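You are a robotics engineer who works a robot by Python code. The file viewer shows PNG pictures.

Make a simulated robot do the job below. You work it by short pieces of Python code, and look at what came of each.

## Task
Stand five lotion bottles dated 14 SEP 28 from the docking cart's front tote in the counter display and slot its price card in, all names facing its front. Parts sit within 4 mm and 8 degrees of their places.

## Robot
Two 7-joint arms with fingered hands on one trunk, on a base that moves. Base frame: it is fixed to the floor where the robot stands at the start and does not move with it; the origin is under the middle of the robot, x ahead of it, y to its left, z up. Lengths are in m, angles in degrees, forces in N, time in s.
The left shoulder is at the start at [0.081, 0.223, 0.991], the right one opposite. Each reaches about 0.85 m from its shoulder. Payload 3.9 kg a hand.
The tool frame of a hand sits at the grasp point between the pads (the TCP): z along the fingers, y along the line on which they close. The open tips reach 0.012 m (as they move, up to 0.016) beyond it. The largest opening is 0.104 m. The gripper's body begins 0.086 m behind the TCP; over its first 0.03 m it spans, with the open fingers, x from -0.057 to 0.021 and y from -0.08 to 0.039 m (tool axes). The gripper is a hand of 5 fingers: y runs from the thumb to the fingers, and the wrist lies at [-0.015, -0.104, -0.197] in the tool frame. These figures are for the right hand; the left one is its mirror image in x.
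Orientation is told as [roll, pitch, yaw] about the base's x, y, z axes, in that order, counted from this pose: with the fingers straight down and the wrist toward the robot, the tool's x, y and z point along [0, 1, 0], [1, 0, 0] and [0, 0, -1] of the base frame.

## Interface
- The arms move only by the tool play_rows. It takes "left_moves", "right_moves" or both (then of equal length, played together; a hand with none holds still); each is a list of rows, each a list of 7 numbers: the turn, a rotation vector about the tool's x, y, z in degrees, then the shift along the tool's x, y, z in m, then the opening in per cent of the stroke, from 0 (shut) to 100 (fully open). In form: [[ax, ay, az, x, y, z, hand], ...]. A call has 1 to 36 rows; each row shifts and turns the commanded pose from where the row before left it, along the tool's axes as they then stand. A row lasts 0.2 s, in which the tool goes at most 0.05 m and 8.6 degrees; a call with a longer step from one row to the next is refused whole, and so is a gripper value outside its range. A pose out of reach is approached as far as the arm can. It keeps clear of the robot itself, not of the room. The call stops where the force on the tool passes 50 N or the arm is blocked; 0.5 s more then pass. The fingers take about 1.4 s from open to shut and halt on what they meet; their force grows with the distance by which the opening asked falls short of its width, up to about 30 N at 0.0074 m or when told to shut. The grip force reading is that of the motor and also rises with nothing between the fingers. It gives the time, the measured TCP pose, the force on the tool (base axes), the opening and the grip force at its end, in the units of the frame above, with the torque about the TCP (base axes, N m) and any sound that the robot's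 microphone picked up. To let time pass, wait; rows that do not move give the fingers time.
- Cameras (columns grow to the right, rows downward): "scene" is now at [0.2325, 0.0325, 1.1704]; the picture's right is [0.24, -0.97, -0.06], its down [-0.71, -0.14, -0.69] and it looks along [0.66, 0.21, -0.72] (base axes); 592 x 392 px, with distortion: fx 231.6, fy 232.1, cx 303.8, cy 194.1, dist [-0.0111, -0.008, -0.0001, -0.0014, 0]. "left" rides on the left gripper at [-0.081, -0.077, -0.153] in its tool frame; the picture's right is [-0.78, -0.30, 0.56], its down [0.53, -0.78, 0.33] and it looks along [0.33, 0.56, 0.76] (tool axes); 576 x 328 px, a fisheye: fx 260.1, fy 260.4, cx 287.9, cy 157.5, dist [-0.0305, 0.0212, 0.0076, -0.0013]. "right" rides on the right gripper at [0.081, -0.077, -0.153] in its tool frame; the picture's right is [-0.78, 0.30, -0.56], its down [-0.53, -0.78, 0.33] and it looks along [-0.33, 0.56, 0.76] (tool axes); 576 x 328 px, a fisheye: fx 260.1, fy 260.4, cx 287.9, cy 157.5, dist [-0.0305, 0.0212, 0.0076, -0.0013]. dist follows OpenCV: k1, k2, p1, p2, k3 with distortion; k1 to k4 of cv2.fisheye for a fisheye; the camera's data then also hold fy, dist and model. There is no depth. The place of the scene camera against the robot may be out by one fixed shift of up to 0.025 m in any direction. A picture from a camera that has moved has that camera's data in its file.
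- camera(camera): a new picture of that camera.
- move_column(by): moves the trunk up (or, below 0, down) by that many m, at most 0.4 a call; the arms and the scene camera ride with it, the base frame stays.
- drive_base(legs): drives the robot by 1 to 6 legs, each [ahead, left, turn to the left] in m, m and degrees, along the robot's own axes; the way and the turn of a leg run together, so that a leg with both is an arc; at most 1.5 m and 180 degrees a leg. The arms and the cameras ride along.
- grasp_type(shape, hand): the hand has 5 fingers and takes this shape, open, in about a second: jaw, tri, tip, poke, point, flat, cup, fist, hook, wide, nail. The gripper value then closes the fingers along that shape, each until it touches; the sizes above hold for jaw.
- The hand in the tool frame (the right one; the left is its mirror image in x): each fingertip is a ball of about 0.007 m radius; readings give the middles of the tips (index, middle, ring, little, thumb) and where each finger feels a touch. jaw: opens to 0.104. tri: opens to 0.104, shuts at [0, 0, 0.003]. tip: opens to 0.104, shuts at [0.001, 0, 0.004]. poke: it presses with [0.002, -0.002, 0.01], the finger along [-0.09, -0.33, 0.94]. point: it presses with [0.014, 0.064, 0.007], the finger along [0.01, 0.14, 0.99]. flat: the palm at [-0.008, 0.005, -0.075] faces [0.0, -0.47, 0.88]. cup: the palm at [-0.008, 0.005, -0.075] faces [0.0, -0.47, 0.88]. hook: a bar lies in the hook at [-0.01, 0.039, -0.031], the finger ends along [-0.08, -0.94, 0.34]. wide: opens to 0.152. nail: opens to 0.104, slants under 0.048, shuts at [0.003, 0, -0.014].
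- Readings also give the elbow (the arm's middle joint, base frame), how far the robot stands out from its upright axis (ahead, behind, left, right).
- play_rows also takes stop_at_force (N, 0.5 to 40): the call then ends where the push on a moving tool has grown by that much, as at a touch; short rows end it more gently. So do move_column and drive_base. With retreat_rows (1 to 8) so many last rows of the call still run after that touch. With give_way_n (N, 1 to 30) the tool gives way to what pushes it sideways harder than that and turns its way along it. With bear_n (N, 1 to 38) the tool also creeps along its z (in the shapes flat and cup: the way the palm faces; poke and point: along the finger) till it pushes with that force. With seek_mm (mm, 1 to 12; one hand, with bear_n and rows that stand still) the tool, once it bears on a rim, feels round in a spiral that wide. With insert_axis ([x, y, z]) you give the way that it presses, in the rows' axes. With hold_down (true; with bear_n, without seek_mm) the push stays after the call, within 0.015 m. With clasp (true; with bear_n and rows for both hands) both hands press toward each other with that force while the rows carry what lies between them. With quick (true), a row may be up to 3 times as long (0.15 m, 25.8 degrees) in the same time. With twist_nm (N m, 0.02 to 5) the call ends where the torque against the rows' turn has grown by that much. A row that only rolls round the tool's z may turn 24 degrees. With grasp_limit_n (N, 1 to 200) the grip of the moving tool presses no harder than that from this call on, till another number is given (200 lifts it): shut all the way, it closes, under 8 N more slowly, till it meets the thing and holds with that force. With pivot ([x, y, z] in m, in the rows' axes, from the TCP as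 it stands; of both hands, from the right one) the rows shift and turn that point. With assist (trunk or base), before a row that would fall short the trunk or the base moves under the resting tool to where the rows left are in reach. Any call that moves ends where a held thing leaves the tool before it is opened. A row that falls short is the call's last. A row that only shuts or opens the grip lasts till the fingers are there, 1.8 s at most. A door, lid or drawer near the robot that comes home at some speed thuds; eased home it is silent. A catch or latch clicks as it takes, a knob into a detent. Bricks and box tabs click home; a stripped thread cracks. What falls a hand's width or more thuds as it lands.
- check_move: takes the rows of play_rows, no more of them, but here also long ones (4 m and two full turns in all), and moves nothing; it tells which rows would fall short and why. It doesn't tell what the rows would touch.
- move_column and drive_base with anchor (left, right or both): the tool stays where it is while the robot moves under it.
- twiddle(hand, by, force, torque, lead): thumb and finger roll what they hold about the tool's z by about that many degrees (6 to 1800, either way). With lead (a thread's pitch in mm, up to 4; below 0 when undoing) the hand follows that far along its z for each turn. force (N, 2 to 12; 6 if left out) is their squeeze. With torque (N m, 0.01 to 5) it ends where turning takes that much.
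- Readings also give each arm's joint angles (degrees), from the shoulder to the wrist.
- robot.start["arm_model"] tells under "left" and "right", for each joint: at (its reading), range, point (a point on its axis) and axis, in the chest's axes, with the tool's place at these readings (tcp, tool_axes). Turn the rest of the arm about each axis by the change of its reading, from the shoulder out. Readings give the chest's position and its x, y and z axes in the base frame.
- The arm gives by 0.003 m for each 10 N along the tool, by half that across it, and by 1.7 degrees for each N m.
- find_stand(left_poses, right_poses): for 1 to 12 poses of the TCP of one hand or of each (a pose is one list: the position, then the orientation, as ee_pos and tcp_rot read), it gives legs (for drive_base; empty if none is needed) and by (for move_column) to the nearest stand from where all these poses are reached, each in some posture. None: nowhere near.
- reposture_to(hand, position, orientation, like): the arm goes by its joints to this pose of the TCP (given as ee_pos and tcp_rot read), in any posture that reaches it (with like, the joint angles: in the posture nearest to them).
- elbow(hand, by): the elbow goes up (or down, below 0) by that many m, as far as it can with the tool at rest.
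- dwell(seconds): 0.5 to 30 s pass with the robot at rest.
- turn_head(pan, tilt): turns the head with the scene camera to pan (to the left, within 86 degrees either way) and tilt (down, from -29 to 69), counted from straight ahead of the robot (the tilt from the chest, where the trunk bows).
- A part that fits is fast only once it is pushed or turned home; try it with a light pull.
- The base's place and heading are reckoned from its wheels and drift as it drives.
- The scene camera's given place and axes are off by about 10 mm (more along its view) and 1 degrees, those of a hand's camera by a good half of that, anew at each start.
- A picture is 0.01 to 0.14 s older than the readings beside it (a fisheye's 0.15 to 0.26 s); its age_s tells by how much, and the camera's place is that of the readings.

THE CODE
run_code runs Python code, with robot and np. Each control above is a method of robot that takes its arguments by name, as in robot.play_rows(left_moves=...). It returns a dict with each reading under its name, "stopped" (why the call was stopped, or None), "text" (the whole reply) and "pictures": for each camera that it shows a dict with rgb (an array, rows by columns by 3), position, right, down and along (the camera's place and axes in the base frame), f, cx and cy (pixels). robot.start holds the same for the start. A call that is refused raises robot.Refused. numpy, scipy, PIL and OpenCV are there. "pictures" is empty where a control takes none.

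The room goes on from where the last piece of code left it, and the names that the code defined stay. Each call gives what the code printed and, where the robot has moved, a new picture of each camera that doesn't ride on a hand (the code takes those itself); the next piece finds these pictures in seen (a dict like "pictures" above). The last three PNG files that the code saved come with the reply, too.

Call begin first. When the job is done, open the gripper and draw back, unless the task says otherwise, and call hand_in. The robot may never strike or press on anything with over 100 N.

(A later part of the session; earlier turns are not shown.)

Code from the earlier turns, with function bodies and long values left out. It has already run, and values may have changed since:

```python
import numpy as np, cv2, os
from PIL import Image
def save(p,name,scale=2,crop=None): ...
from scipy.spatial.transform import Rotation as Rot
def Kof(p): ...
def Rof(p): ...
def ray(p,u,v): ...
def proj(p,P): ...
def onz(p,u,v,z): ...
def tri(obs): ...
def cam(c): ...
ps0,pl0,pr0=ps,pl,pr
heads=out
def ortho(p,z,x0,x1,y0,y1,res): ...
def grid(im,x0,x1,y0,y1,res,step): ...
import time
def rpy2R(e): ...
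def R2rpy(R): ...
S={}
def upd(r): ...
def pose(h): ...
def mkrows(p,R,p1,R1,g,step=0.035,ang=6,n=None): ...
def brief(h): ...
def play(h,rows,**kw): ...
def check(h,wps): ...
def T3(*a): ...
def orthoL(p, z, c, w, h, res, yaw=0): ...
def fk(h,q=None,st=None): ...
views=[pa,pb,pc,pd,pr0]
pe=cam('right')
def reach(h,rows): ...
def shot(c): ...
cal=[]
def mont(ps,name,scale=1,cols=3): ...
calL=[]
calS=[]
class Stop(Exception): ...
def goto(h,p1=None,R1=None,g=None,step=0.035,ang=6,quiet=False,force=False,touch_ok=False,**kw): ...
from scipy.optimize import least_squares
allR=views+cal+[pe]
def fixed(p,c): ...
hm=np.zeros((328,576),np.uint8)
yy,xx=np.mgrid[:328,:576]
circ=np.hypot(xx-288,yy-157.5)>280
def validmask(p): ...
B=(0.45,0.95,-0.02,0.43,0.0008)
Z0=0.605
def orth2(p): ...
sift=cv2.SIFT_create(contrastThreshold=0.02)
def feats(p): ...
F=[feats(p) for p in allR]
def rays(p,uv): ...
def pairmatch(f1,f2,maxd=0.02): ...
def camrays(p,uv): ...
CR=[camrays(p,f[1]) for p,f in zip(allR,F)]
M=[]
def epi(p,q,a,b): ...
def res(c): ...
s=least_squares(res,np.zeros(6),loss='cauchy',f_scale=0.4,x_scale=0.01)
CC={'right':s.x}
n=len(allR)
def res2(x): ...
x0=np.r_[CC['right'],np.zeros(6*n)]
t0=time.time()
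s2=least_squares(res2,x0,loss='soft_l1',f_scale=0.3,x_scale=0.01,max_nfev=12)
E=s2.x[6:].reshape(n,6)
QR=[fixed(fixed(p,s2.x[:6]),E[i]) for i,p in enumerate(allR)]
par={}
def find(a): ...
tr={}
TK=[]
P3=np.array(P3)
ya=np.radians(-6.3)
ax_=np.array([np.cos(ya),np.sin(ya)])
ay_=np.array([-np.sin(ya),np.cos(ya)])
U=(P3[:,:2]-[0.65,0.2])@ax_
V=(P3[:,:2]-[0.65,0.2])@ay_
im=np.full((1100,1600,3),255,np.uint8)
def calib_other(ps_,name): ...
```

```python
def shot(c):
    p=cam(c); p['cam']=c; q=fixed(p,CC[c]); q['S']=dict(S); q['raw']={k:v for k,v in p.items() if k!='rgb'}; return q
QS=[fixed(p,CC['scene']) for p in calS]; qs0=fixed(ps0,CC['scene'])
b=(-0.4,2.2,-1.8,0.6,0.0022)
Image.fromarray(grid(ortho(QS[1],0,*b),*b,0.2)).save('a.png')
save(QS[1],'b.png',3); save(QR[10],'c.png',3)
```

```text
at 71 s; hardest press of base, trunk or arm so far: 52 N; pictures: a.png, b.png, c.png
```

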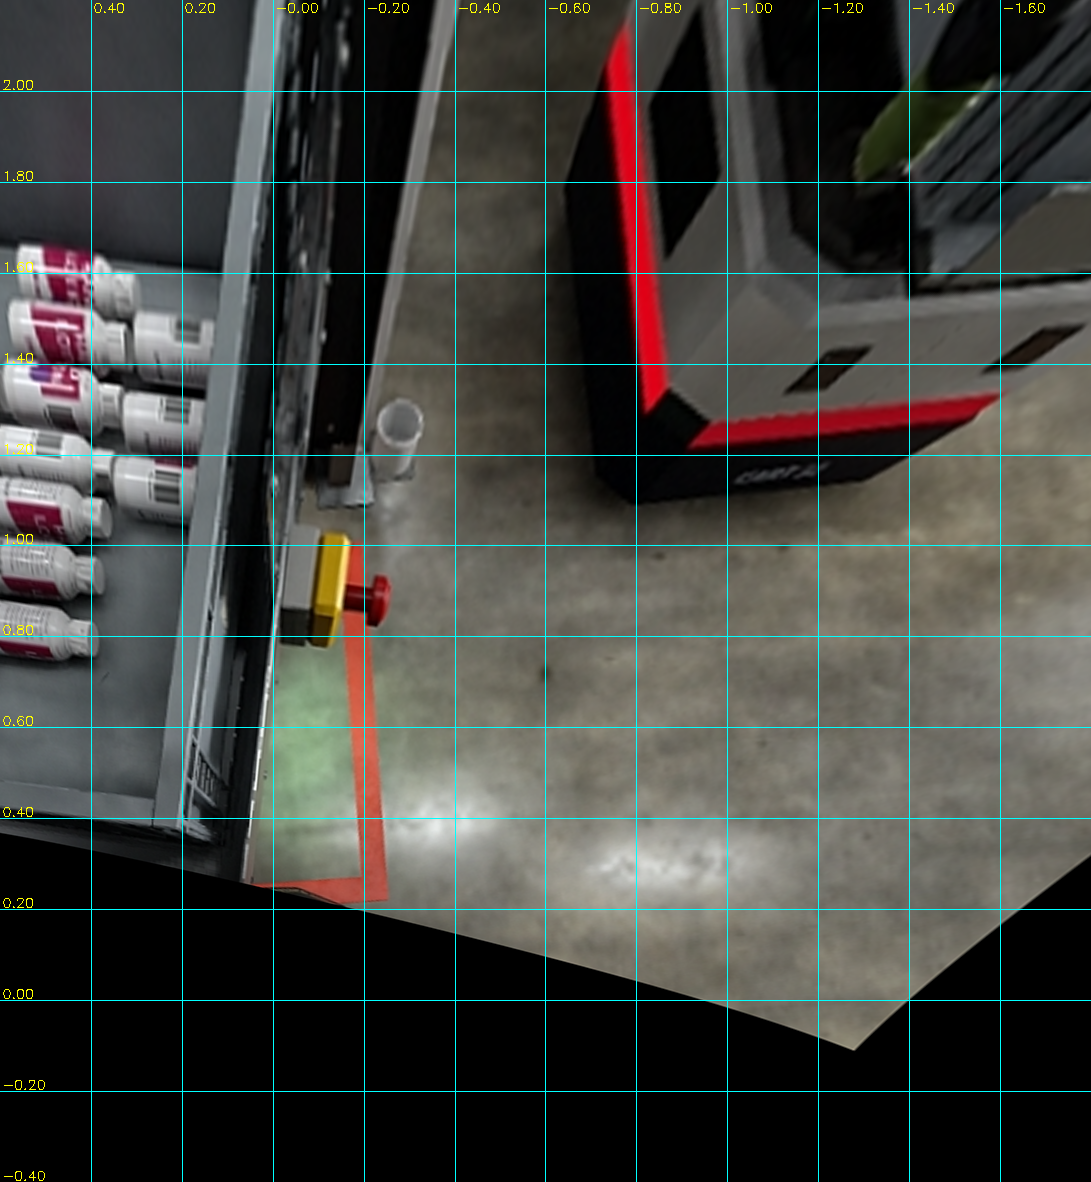

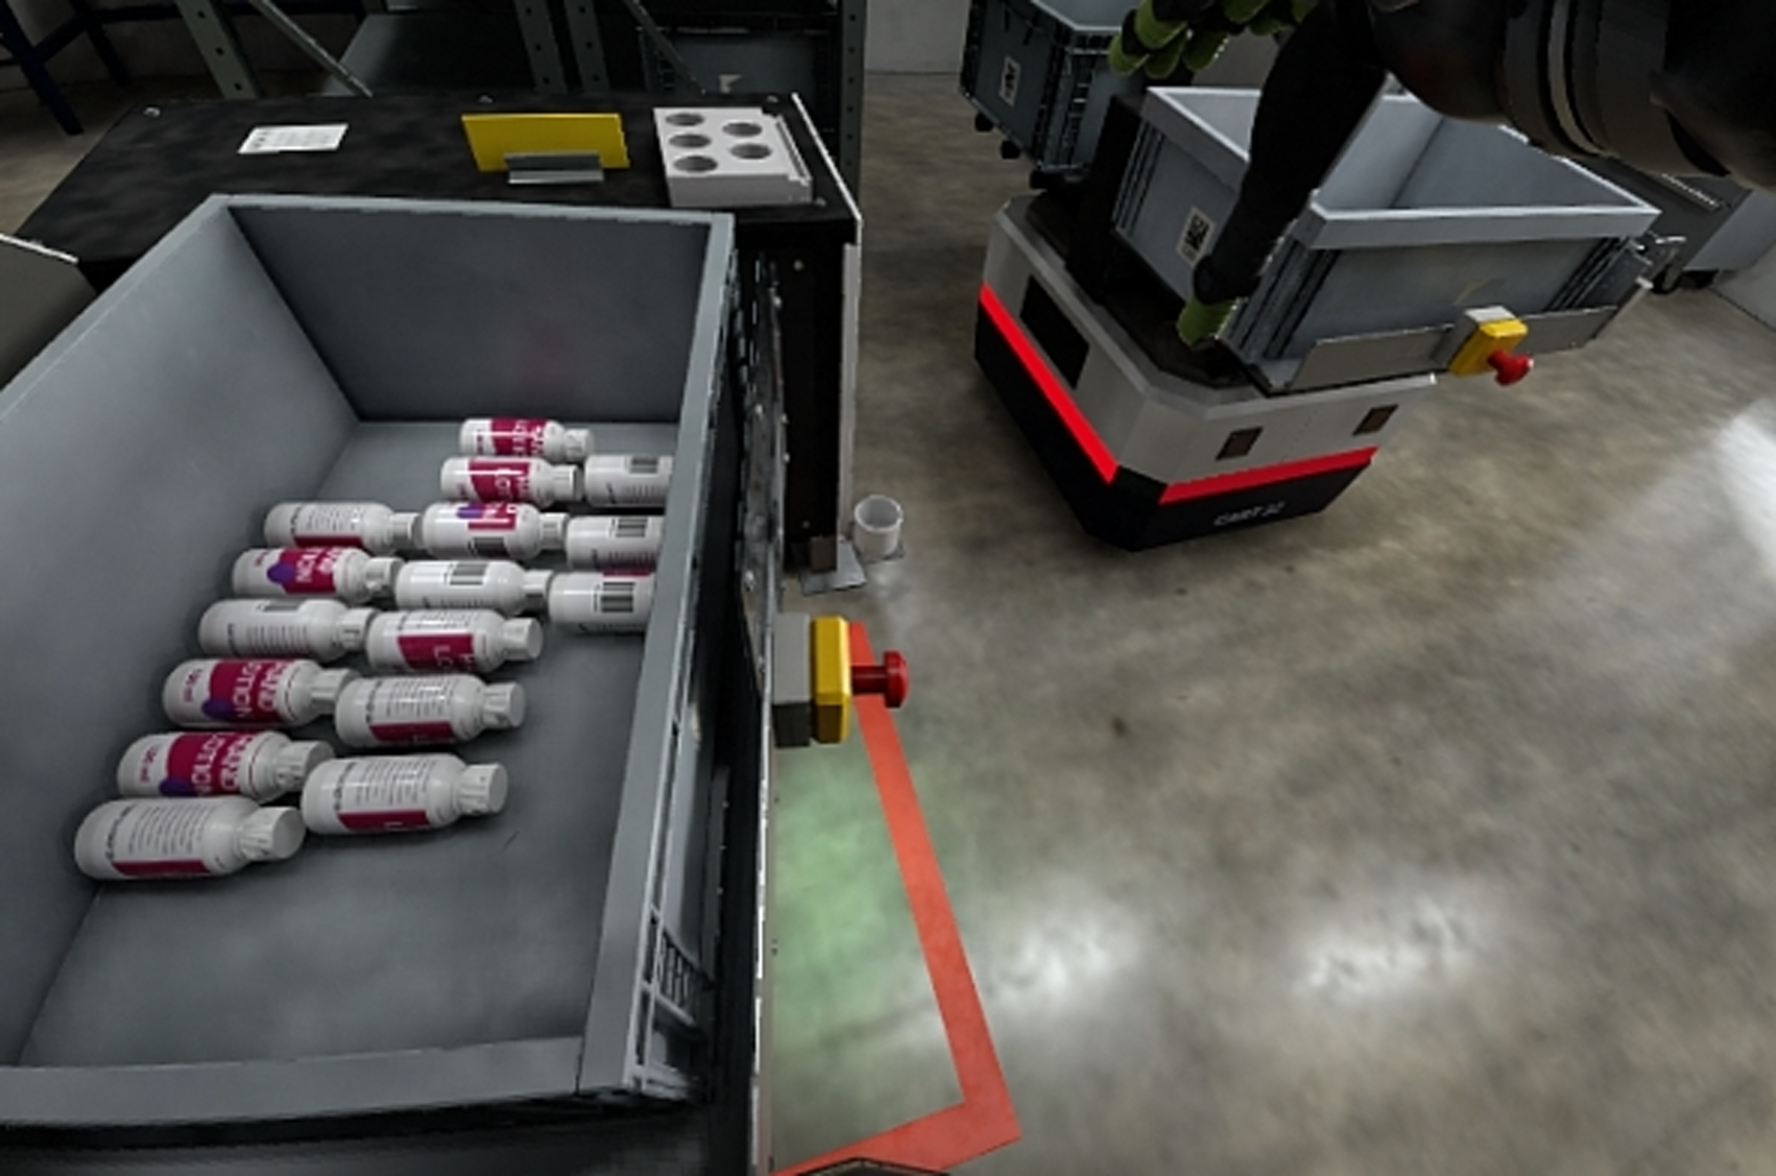

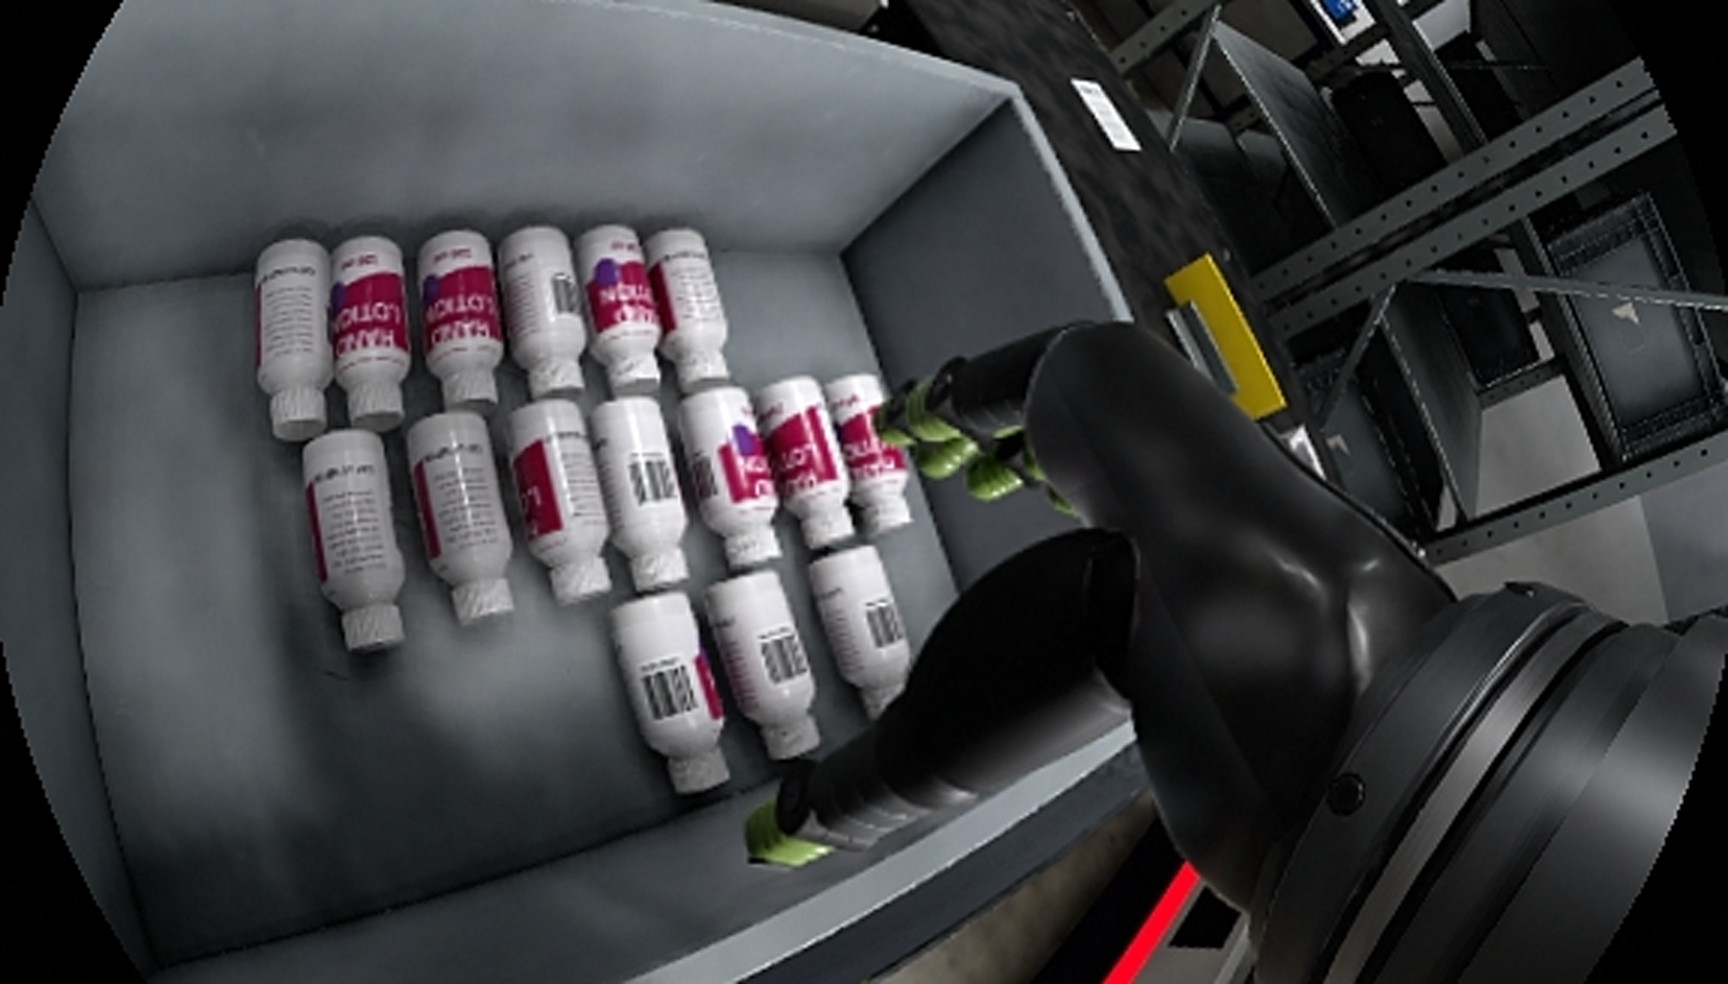

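```python
q=QS[1]; qh=fixed(heads[0],CC['scene'])
print('rim far-left',T3((q,212,196),(QR[10],1015,83),(qs0,833,335)))
print('rim far-right',T3((q,732,214),(QR[0],1054,268),(qs0,1177,381)))
print('floor nl',T3((QR[10],78,291),(QR[7],0,0)) if 0 else onz(QR[10],77/3,290/3,0.567), onz(QR[10],842/3,252/3,0.567), onz(QR[10],150/3,965/3,0.567),onz(QR[0],852/3,390/3,0.567))
print('rim near right', [onz(q,622/3,1090/3,z) for z in (0.75,0.78)])
print('cart2 tote corner',[onz(q,1310/3,213/3,z) for z in (0.75,0.78)],[onz(q,1660/3,212/3,z) for z in (0.75,0.78)],[onz(q,1148/3,88/3,z) for z in (0.75,0.78)])
print('estop',tri([(q,900/3,678/3),(qs0,1232/3,800/3),(QR[4],460/2,380/2)]))
print('hole near back',T3((QR[0],1019,124),(QR[1],1035,181),(qs0,1145,321),(q,694,163)))
print('hole far back',T3((QR[0],1029,66),(QR[1],1044,104),(qs0,1142,281),(q,684,120)))
print('bench near corner',T3((QR[0],1115,290),(qs0,1283,380),(q,859,218)))
r=upd(robot.move_column(by=0.16)); brief('left'); brief('right'); print(S['chest position'],S['stands out'])
r=upd(robot.drive_base(legs=[[0.0,-0.56,0]])); print(S['stopped'],S['robot x, y, heading'])
upd(robot.turn_head(pan=20,tilt=35))
```

```text
rim far-left (array([0.9432, 0.3509, 0.7866]), [array([-0.7,  0.2]), array([-0. ,  0.6]), array([ 0.1, -0.3])])
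rim far-right (array([ 0.9267, -0.0365,  0.7721]), [array([-0. ,  0.4]), array([ 0.5, -0.3]), array([-0.1,  0.1])])
floor nl [0.3855 0.4207 0.567 ] [0.9498 0.3483 0.567 ] [0.3344 0.0583 0.567 ] [ 0.9028 -0.0119  0.567 ]
rim near right [array([0.32  , 0.0463, 0.75  ]), array([0.3179, 0.0397, 0.78  ])]
cart2 tote corner [array([ 0.9765, -0.6778,  0.75  ]), array([ 0.9121, -0.6158,  0.78  ])] [array([ 1.0054, -1.2912,  0.75  ]), array([ 0.9382, -1.171 ,  0.78  ])] [array([ 1.3542, -0.6496,  0.75  ]), array([ 1.254 , -0.5902,  0.78  ])]
estop (array([ 0.5568, -0.1218,  0.5905]), [array([-0. , -0.6]), array([-1. ,  0.2]), array([1.1, 1.1])])
hole near back (array([ 1.1711, -0.0057,  0.7156]), [array([-0.1,  0.1]), array([ 0.3, -0.2]), array([-0.1,  0.1]), array([-0. ,  0.1])])
hole far back (array([1.3168, 0.0019, 0.7088]), [array([-0.5, -0. ]), array([-0.2,  0.6]), array([ 0. , -0.4]), array([ 0.1, -0.3])])
bench near corner (array([ 1.1212, -0.1869,  0.6765]), [array([-0.3,  0.3]), array([-0.1, -0.5]), array([0.2, 0.1])])
left t 73.6 pos [0.4504, 0.2179, 1.0624] rpy [2.3, -25.3, -7.8] F [-0.4, 0.3, 0.7] w 0.1039 gf 0.0 J [60.2, 57.6, -22.2, 126.7, 50.0, -83.8, 36.2] elb [0.1382, 0.4387, 1.0006] STOP: None
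right t 73.6 pos [0.5011, -0.2536, 1.1106] rpy [-0.3, -30.1, 0.6] F [0.5, -0.1, -1.5] w 0.1038 gf 0.1 J [85.7, 46.6, -48.7, 119.7, 38.8, -89.5, 53.7] elb [0.2222, -0.5077, 1.0653] STOP: None
[-0.0545, -0.0581, 1.0996] [0.62, 0.408, 0.577, 0.527]
None [-0.0513, -0.6111, 0.2]
at 78 s; hardest press of base, trunk or arm so far: 52 N; pictures: scene
```

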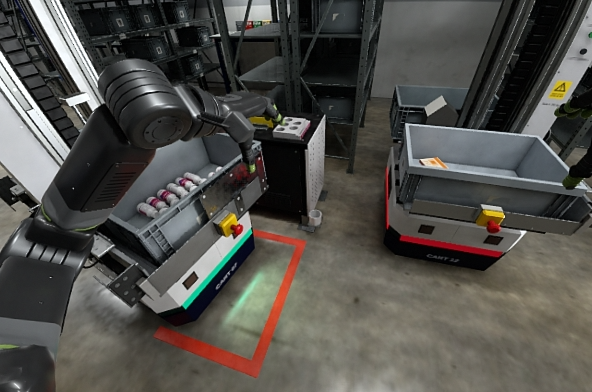

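```python
def drive(legs,**kw):
    r=upd(robot.drive_base(legs=legs,**kw)); print('base',S['robot x, y, heading'],S['stopped'])
    if r['stopped']: raise Stop(r['stopped'])
    return r
drive([[0.48,0,0],[0,0,45],[0.15,0,0]])
upd(robot.turn_head(pan=0,tilt=62)); p=shot('scene')
b=(-0.1,1.5,-1.2,0.4,0.0015)
Image.fromarray(grid(ortho(p,0,*b),*b,0.2)).save('a.png'); save(p,'b.png',2)
upd(robot.turn_head(pan=-10,tilt=40)); p2=shot('scene'); save(p2,'c.png',3)
```

```text
base [0.5231, -0.5044, 45.8] None
at 88 s; hardest press of base, trunk or arm so far: 52 N; pictures: scene, a.png, b.png, c.png
```

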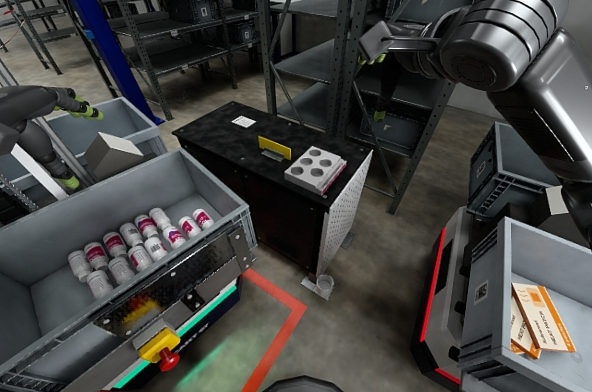

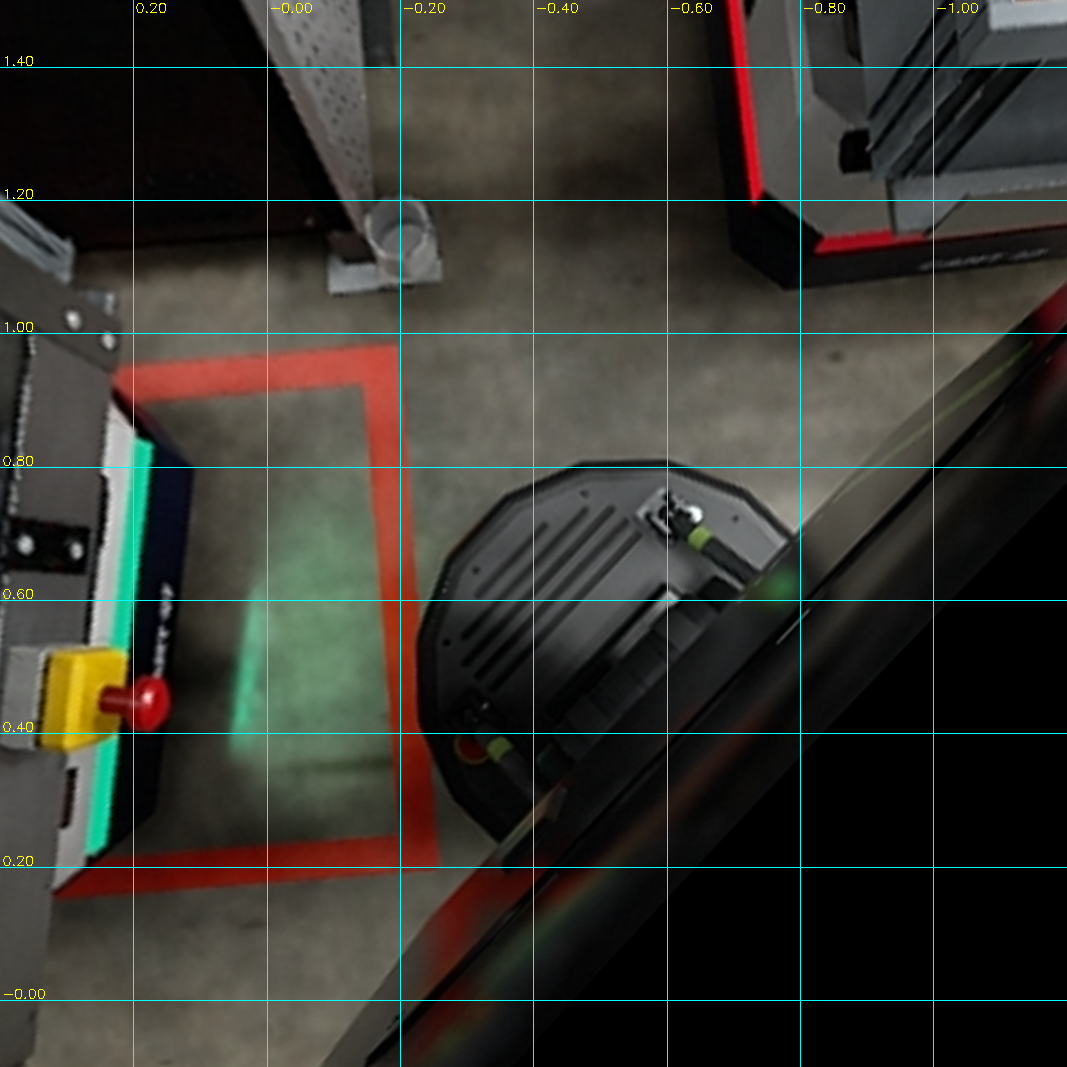

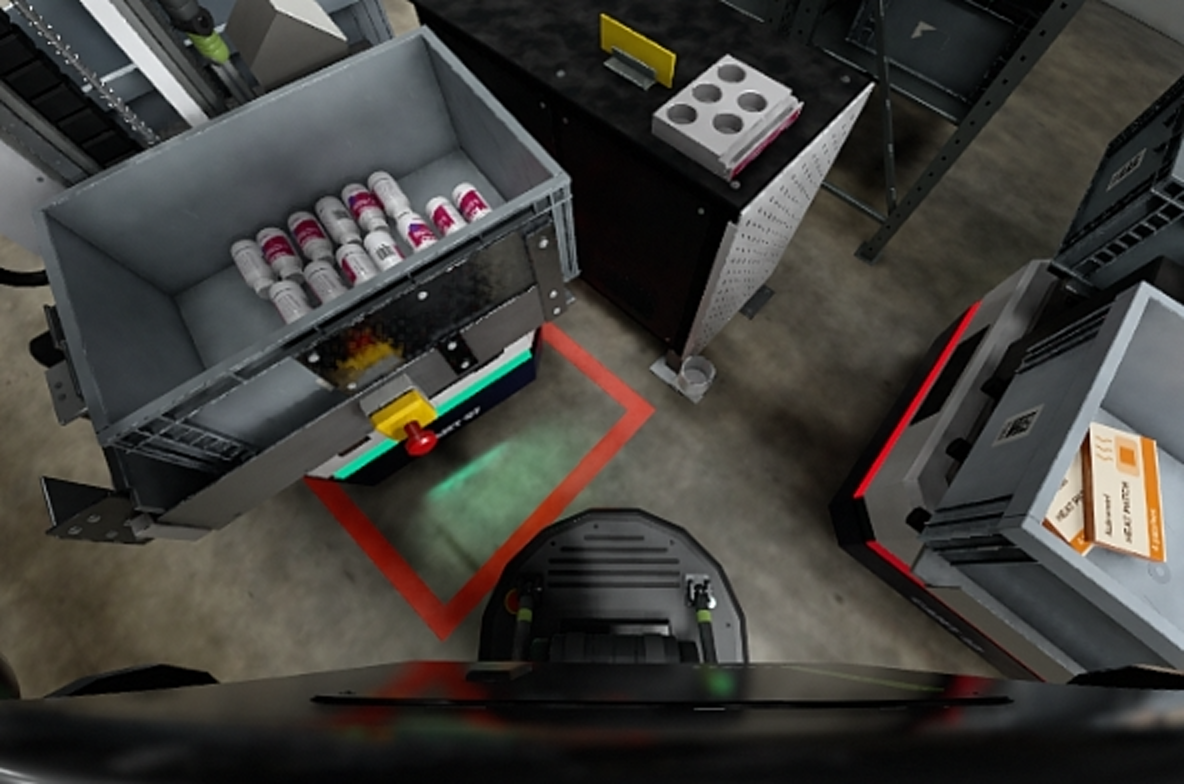

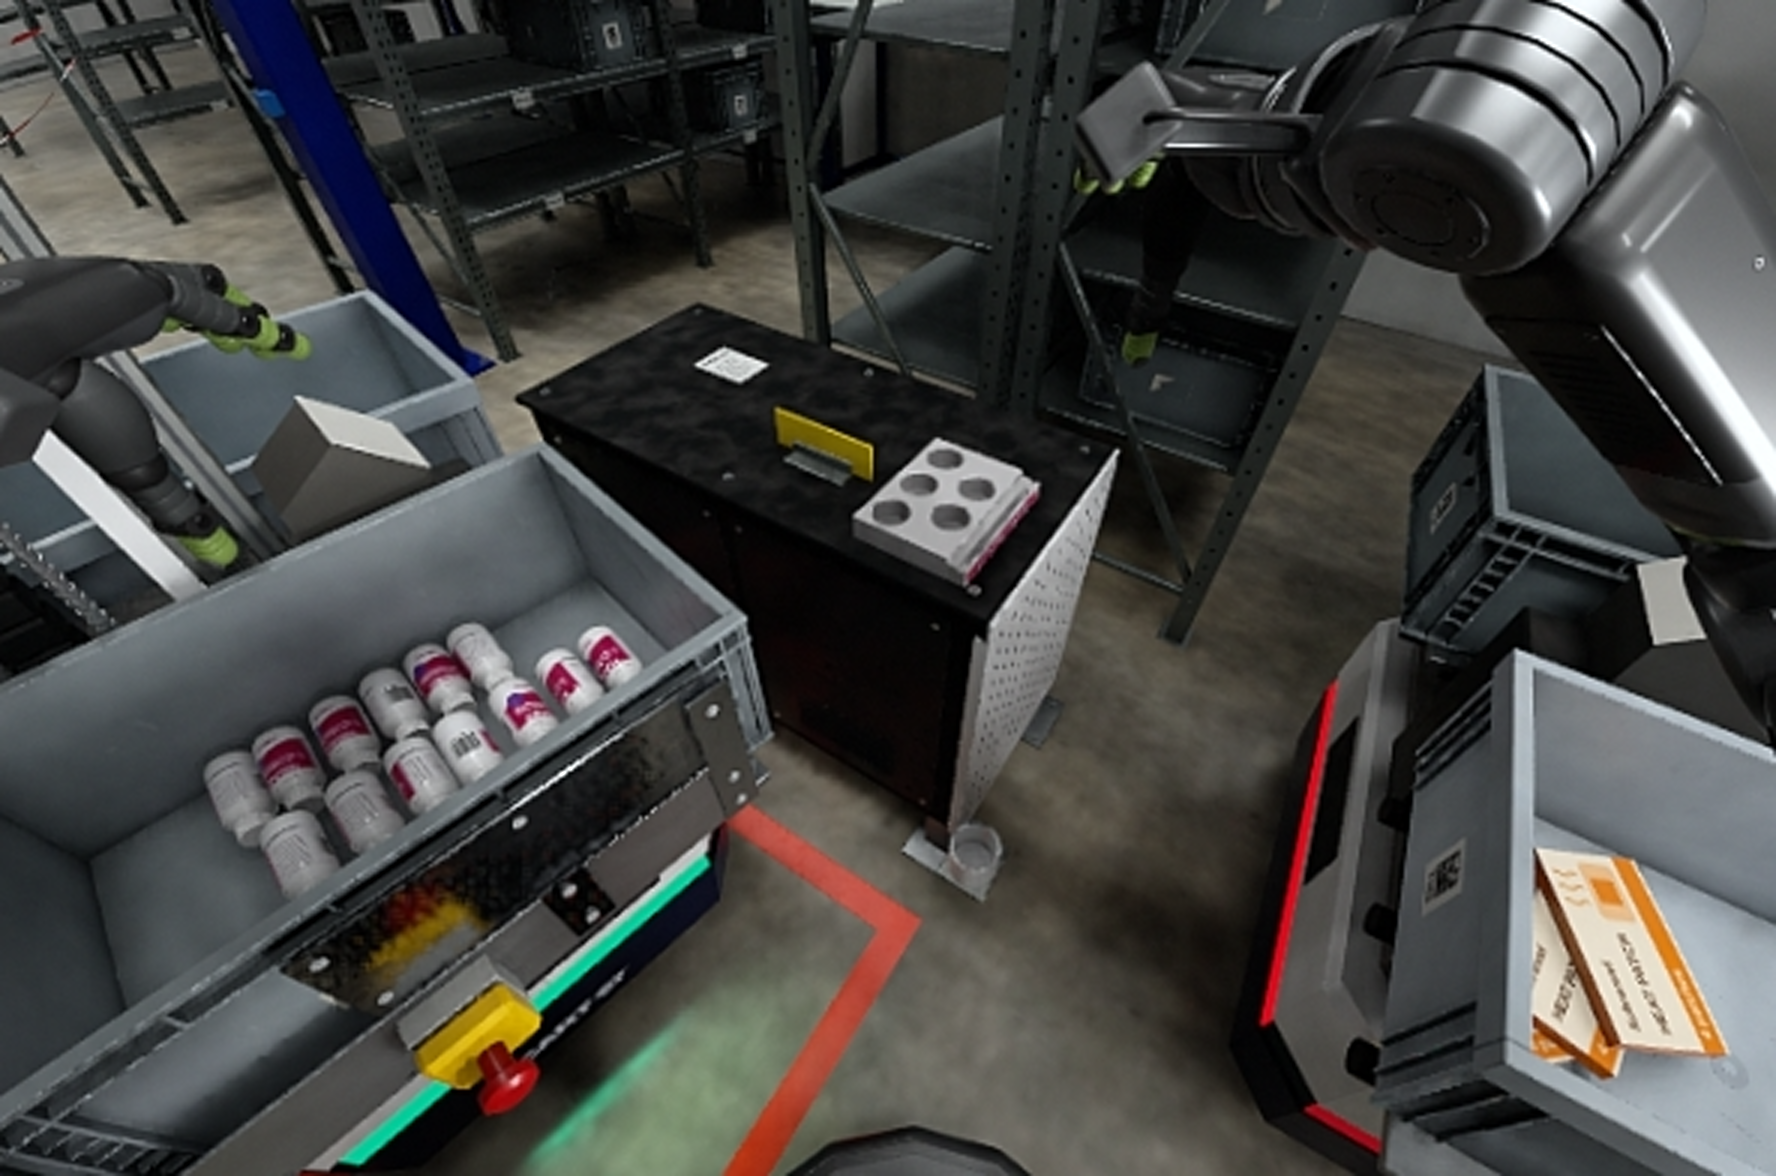

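```python
drive([[0.24,-0.04,0]])
print(S['text'])
upd(robot.turn_head(pan=-5,tilt=62)); p=shot('scene'); save(p,'b.png',2)
upd(robot.turn_head(pan=-5,tilt=42)); p2=shot('scene'); save(p2,'c.png',3); s_a=p2
```

```text
base [0.7189, -0.36, 46.7] None
t: 90.2
left_ee_pos: [0.8708, 0.198, 1.0638]
left_tcp_rot: [2.6, -25.5, 38.0]
left_contact_force: [-0.7, 0.1, 0.8]
left_ft_torque: [0.02, 0.01, 0.01]
left_grip_width: 0.1039
left_gripper_force: 0.1
left_shape: jaw
left_fingertips: [[-0.0062, 0.0582, 0.0033], [0.0113, 0.0594, 0.0043], [0.0277, 0.0592, -0.0003], [0.0433, 0.0574, -0.0186], [-0.0001, -0.0594, 0.0024]]
left_joint angles: [60.1, 57.9, -22.0, 126.9, 50.0, -83.7, 36.2]
left_elbow: [0.4942, 0.1254, 1.0037]
right_ee_pos: [1.2443, -0.0941, 1.1136]
right_tcp_rot: [-0.3, -30.2, 46.5]
right_contact_force: [0.3, 0.2, -0.1]
right_ft_torque: [-0.02, 0.01, 0.0]
right_grip_width: 0.1038
right_gripper_force: 0.2
right_shape: jaw
right_fingertips: [[0.006, 0.0579, 0.0031], [-0.0113, 0.0596, 0.0033], [-0.0279, 0.0594, 0.0005], [-0.0428, 0.0569, -0.0195], [-0.0002, -0.0595, 0.002]]
right_joint angles: [85.8, 46.6, -48.6, 119.9, 38.9, -89.6, 53.9]
right_elbow: [1.2349, -0.4699, 1.0639]
trunk travel left (down, up): [-0.216, 0.176]
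robot x, y, heading: [0.7189, -0.36, 46.7]
stands out: [0.618, 0.409, 0.577, 0.527]
chest position: [0.7196, -0.3562, 1.0991]
chest axes: [[0.6859, 0.7189, -0.1124], [-0.7236, 0.6903, -0.0004], [0.0774, 0.0816, 0.9937]]
head pan, tilt: [-9.9, 40.0]
hardest press of base, trunk or arm so far: 52 N
stops so far: 9
at 93 s; hardest press of base, trunk or arm so far: 52 N; pictures: scene, b.png, c.png
```

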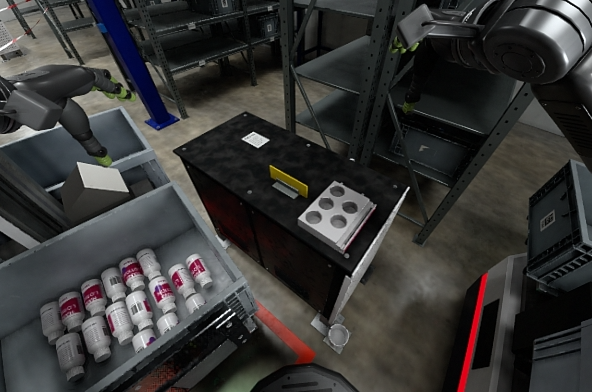

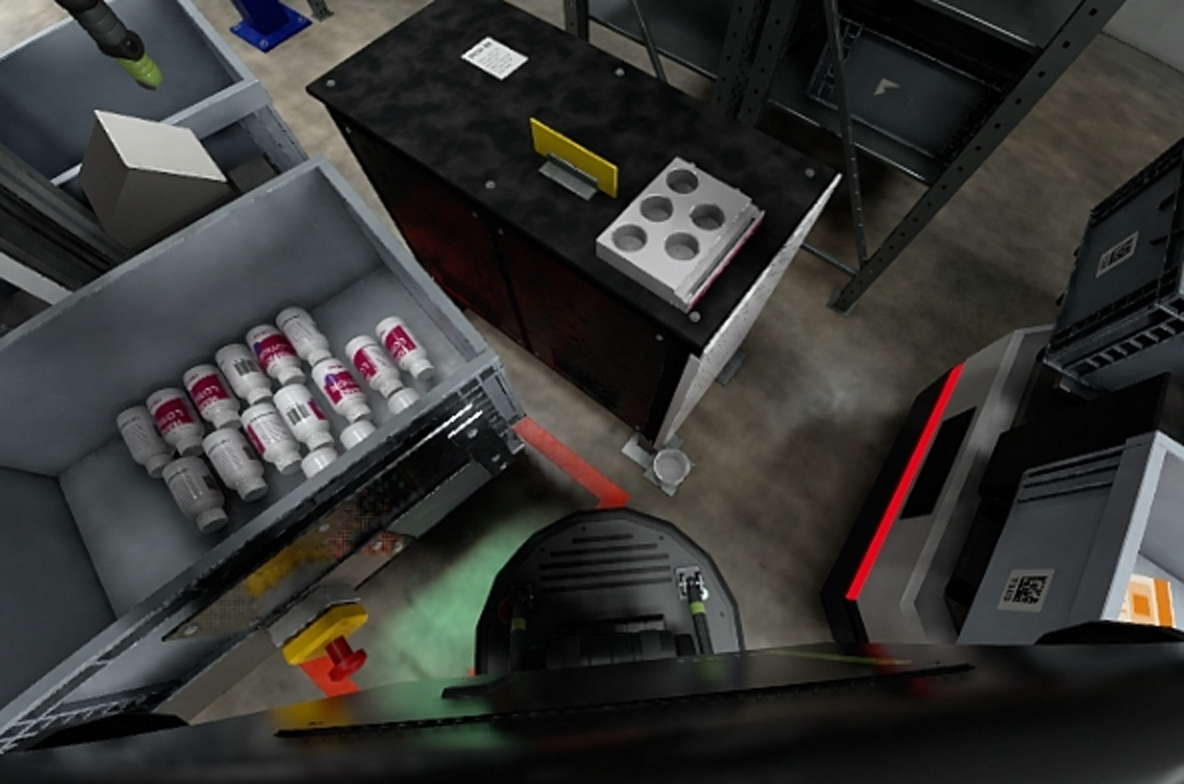

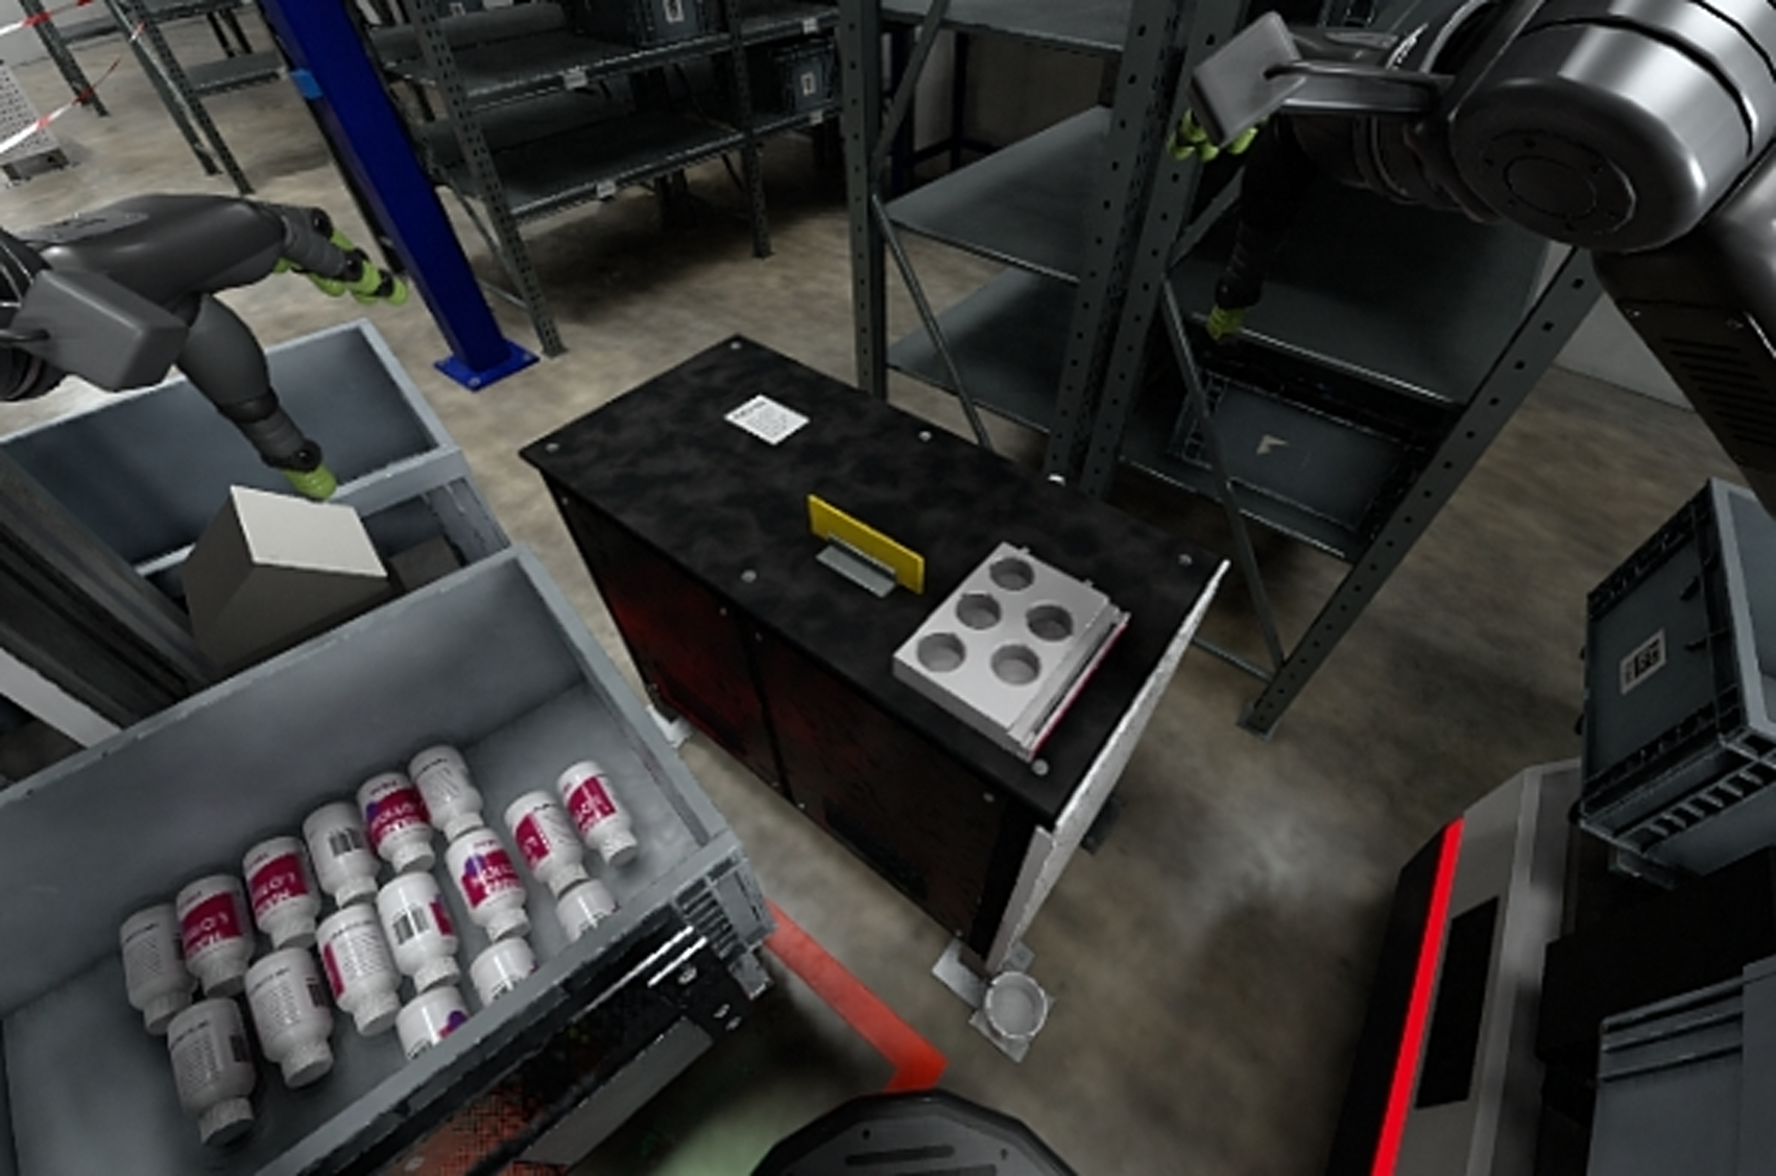

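```python
r=upd(robot.move_column(by=-0.08)); brief('left'); brief('right'); print(S['chest position'],r['stopped'])
D=[]
for P,e in [([1.24,-0.10,0.92],[0,-10,46]),([1.27,-0.09,0.82],[0,-5,46]),([1.30,-0.08,0.82],[0,-25,85]),([1.22,-0.14,0.82],[0,-10,10])]:
    goto('right',P,e); D.append(shot('right'))
mont(D,'a.png',1.6,2)
```

```text
left t 94.3 pos [0.8699, 0.1982, 0.985] rpy [2.5, -25.8, 38.0] F [-0.1, 1.0, -0.4] w 0.1039 gf 0.1 J [64.7, 58.3, -14.8, 132.7, 53.2, -89.5, 37.3] elb [0.5132, 0.1453, 0.9125] STOP: None
right t 94.3 pos [1.2435, -0.0955, 1.0352] rpy [-0.2, -30.3, 46.5] F [-0.1, 0.7, -0.2] w 0.1038 gf 0.1 J [81.4, 35.6, -28.3, 125.7, 32.6, -105.0, 42.5] elb [1.2418, -0.3995, 0.9212] STOP: None
[0.7442, -0.3317, 1.0146] None
right t 95.5 pos [1.2415, -0.0994, 0.918] rpy [0.0, -9.8, 46.0] F [-0.3, 0.6, -0.2] w 0.1038 gf 0.1 J [76.0, 40.0, -36.2, 120.5, 42.7, -104.5, 47.9] elb [1.238, -0.4231, 0.8984] STOP: None
right t 96.5 pos [1.2686, -0.0871, 0.8192] rpy [0.2, -5.2, 46.0] F [-0.3, -0.5, -0.2] w 0.1038 gf 0.0 J [65.8, 42.0, -40.3, 113.7, 38.0, -91.6, 45.6] elb [1.2271, -0.4539, 0.8617] STOP: None
right t 99.2 pos [1.2999, -0.0803, 0.8192] rpy [0.0, -24.6, 84.9] F [-0.3, 0.3, 0.4] w 0.1038 gf 0.0 J [53.7, 54.7, -31.3, 103.9, 75.6, -48.1, -9.5] elb [1.2204, -0.5382, 0.8661] STOP: None
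right t 102.3 pos [1.2213, -0.1409, 0.8233] rpy [-0.1, -10.3, 10.2] F [0.0, -0.6, -0.4] w 0.1038 gf 0.0 J [92.1, 44.4, -78.4, 127.1, 39.6, -115.6, 103.8] elb [1.2549, -0.4307, 0.9601] STOP: None
at 102 s; hardest press of base, trunk or arm so far: 52 N; pictures: scene, a.png
```

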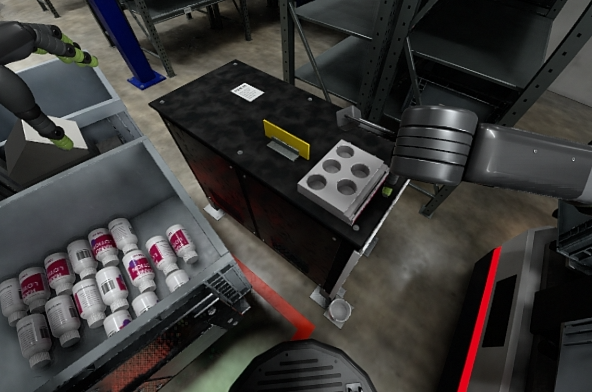

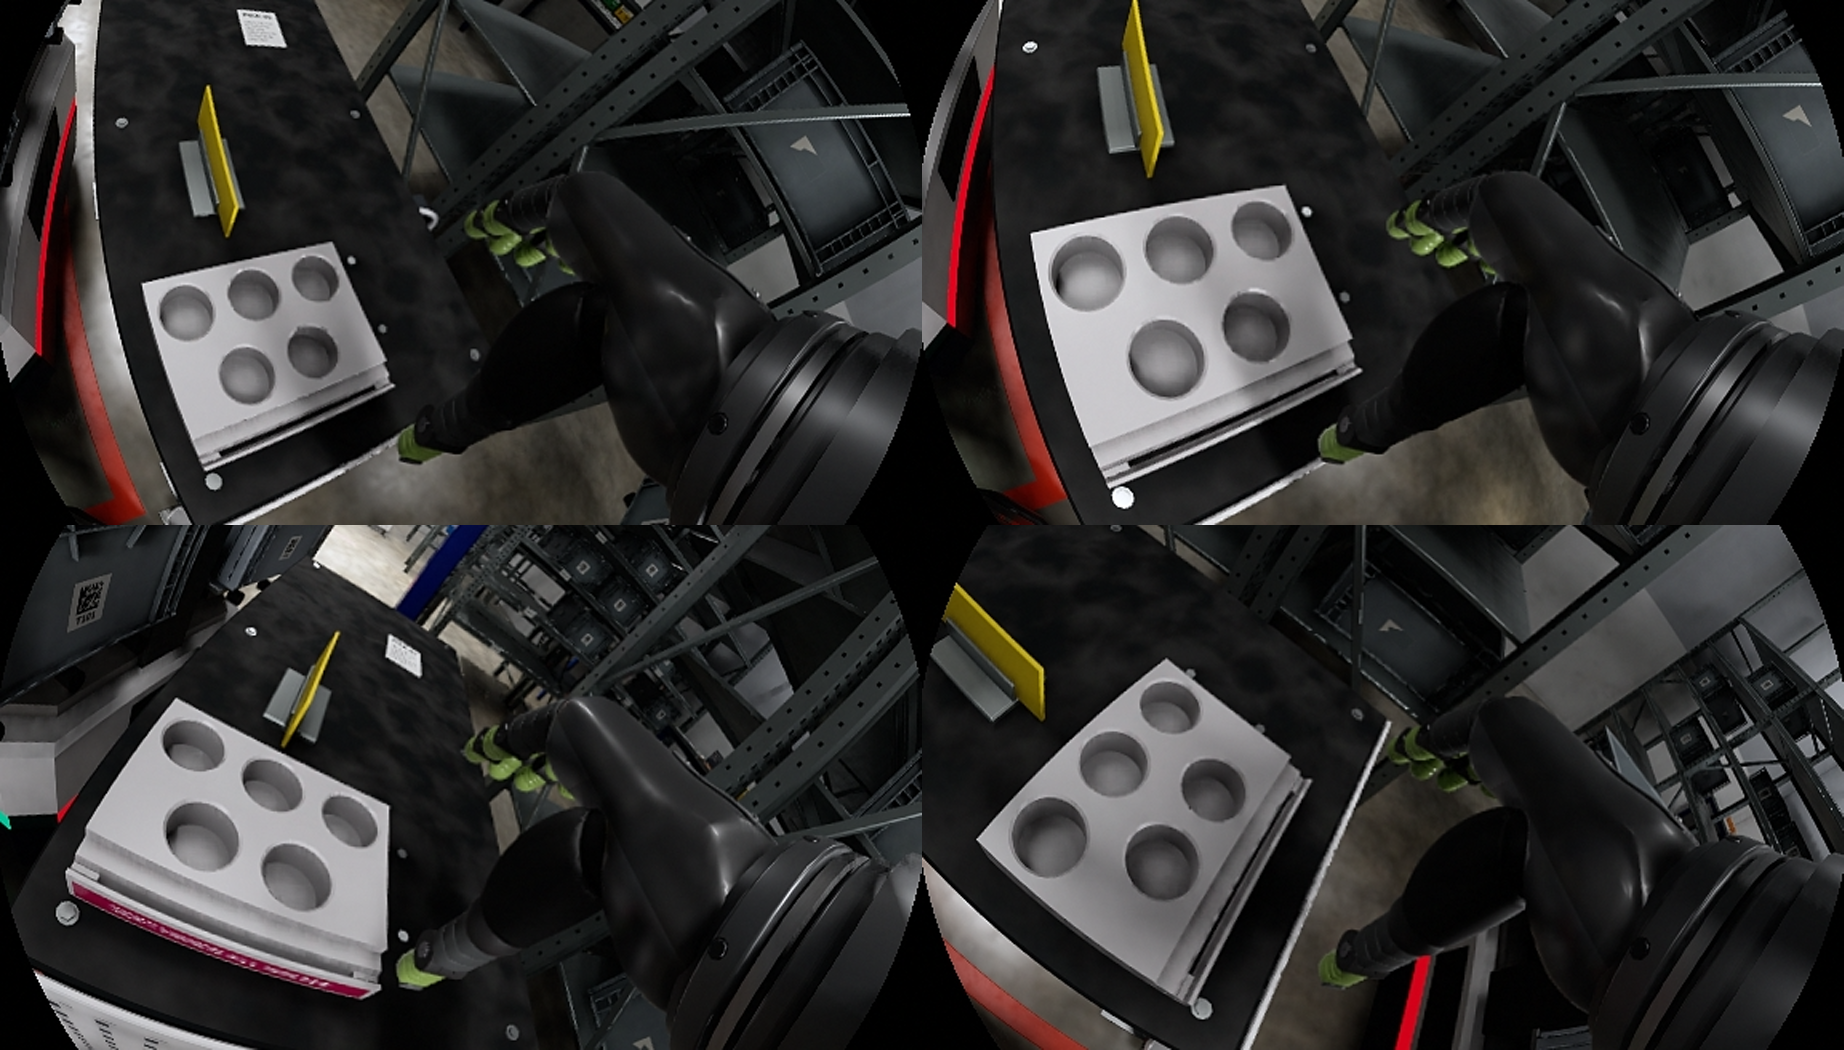

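```python
save(D[1],'a.png',5,(50,0,300,328)); save(D[2],'b.png',5,(20,50,290,328)); save(D[3],'c.png',5,(0,20,280,328))
```

```text
at 102 s; hardest press of base, trunk or arm so far: 52 N; pictures: a.png, b.png, c.png
```

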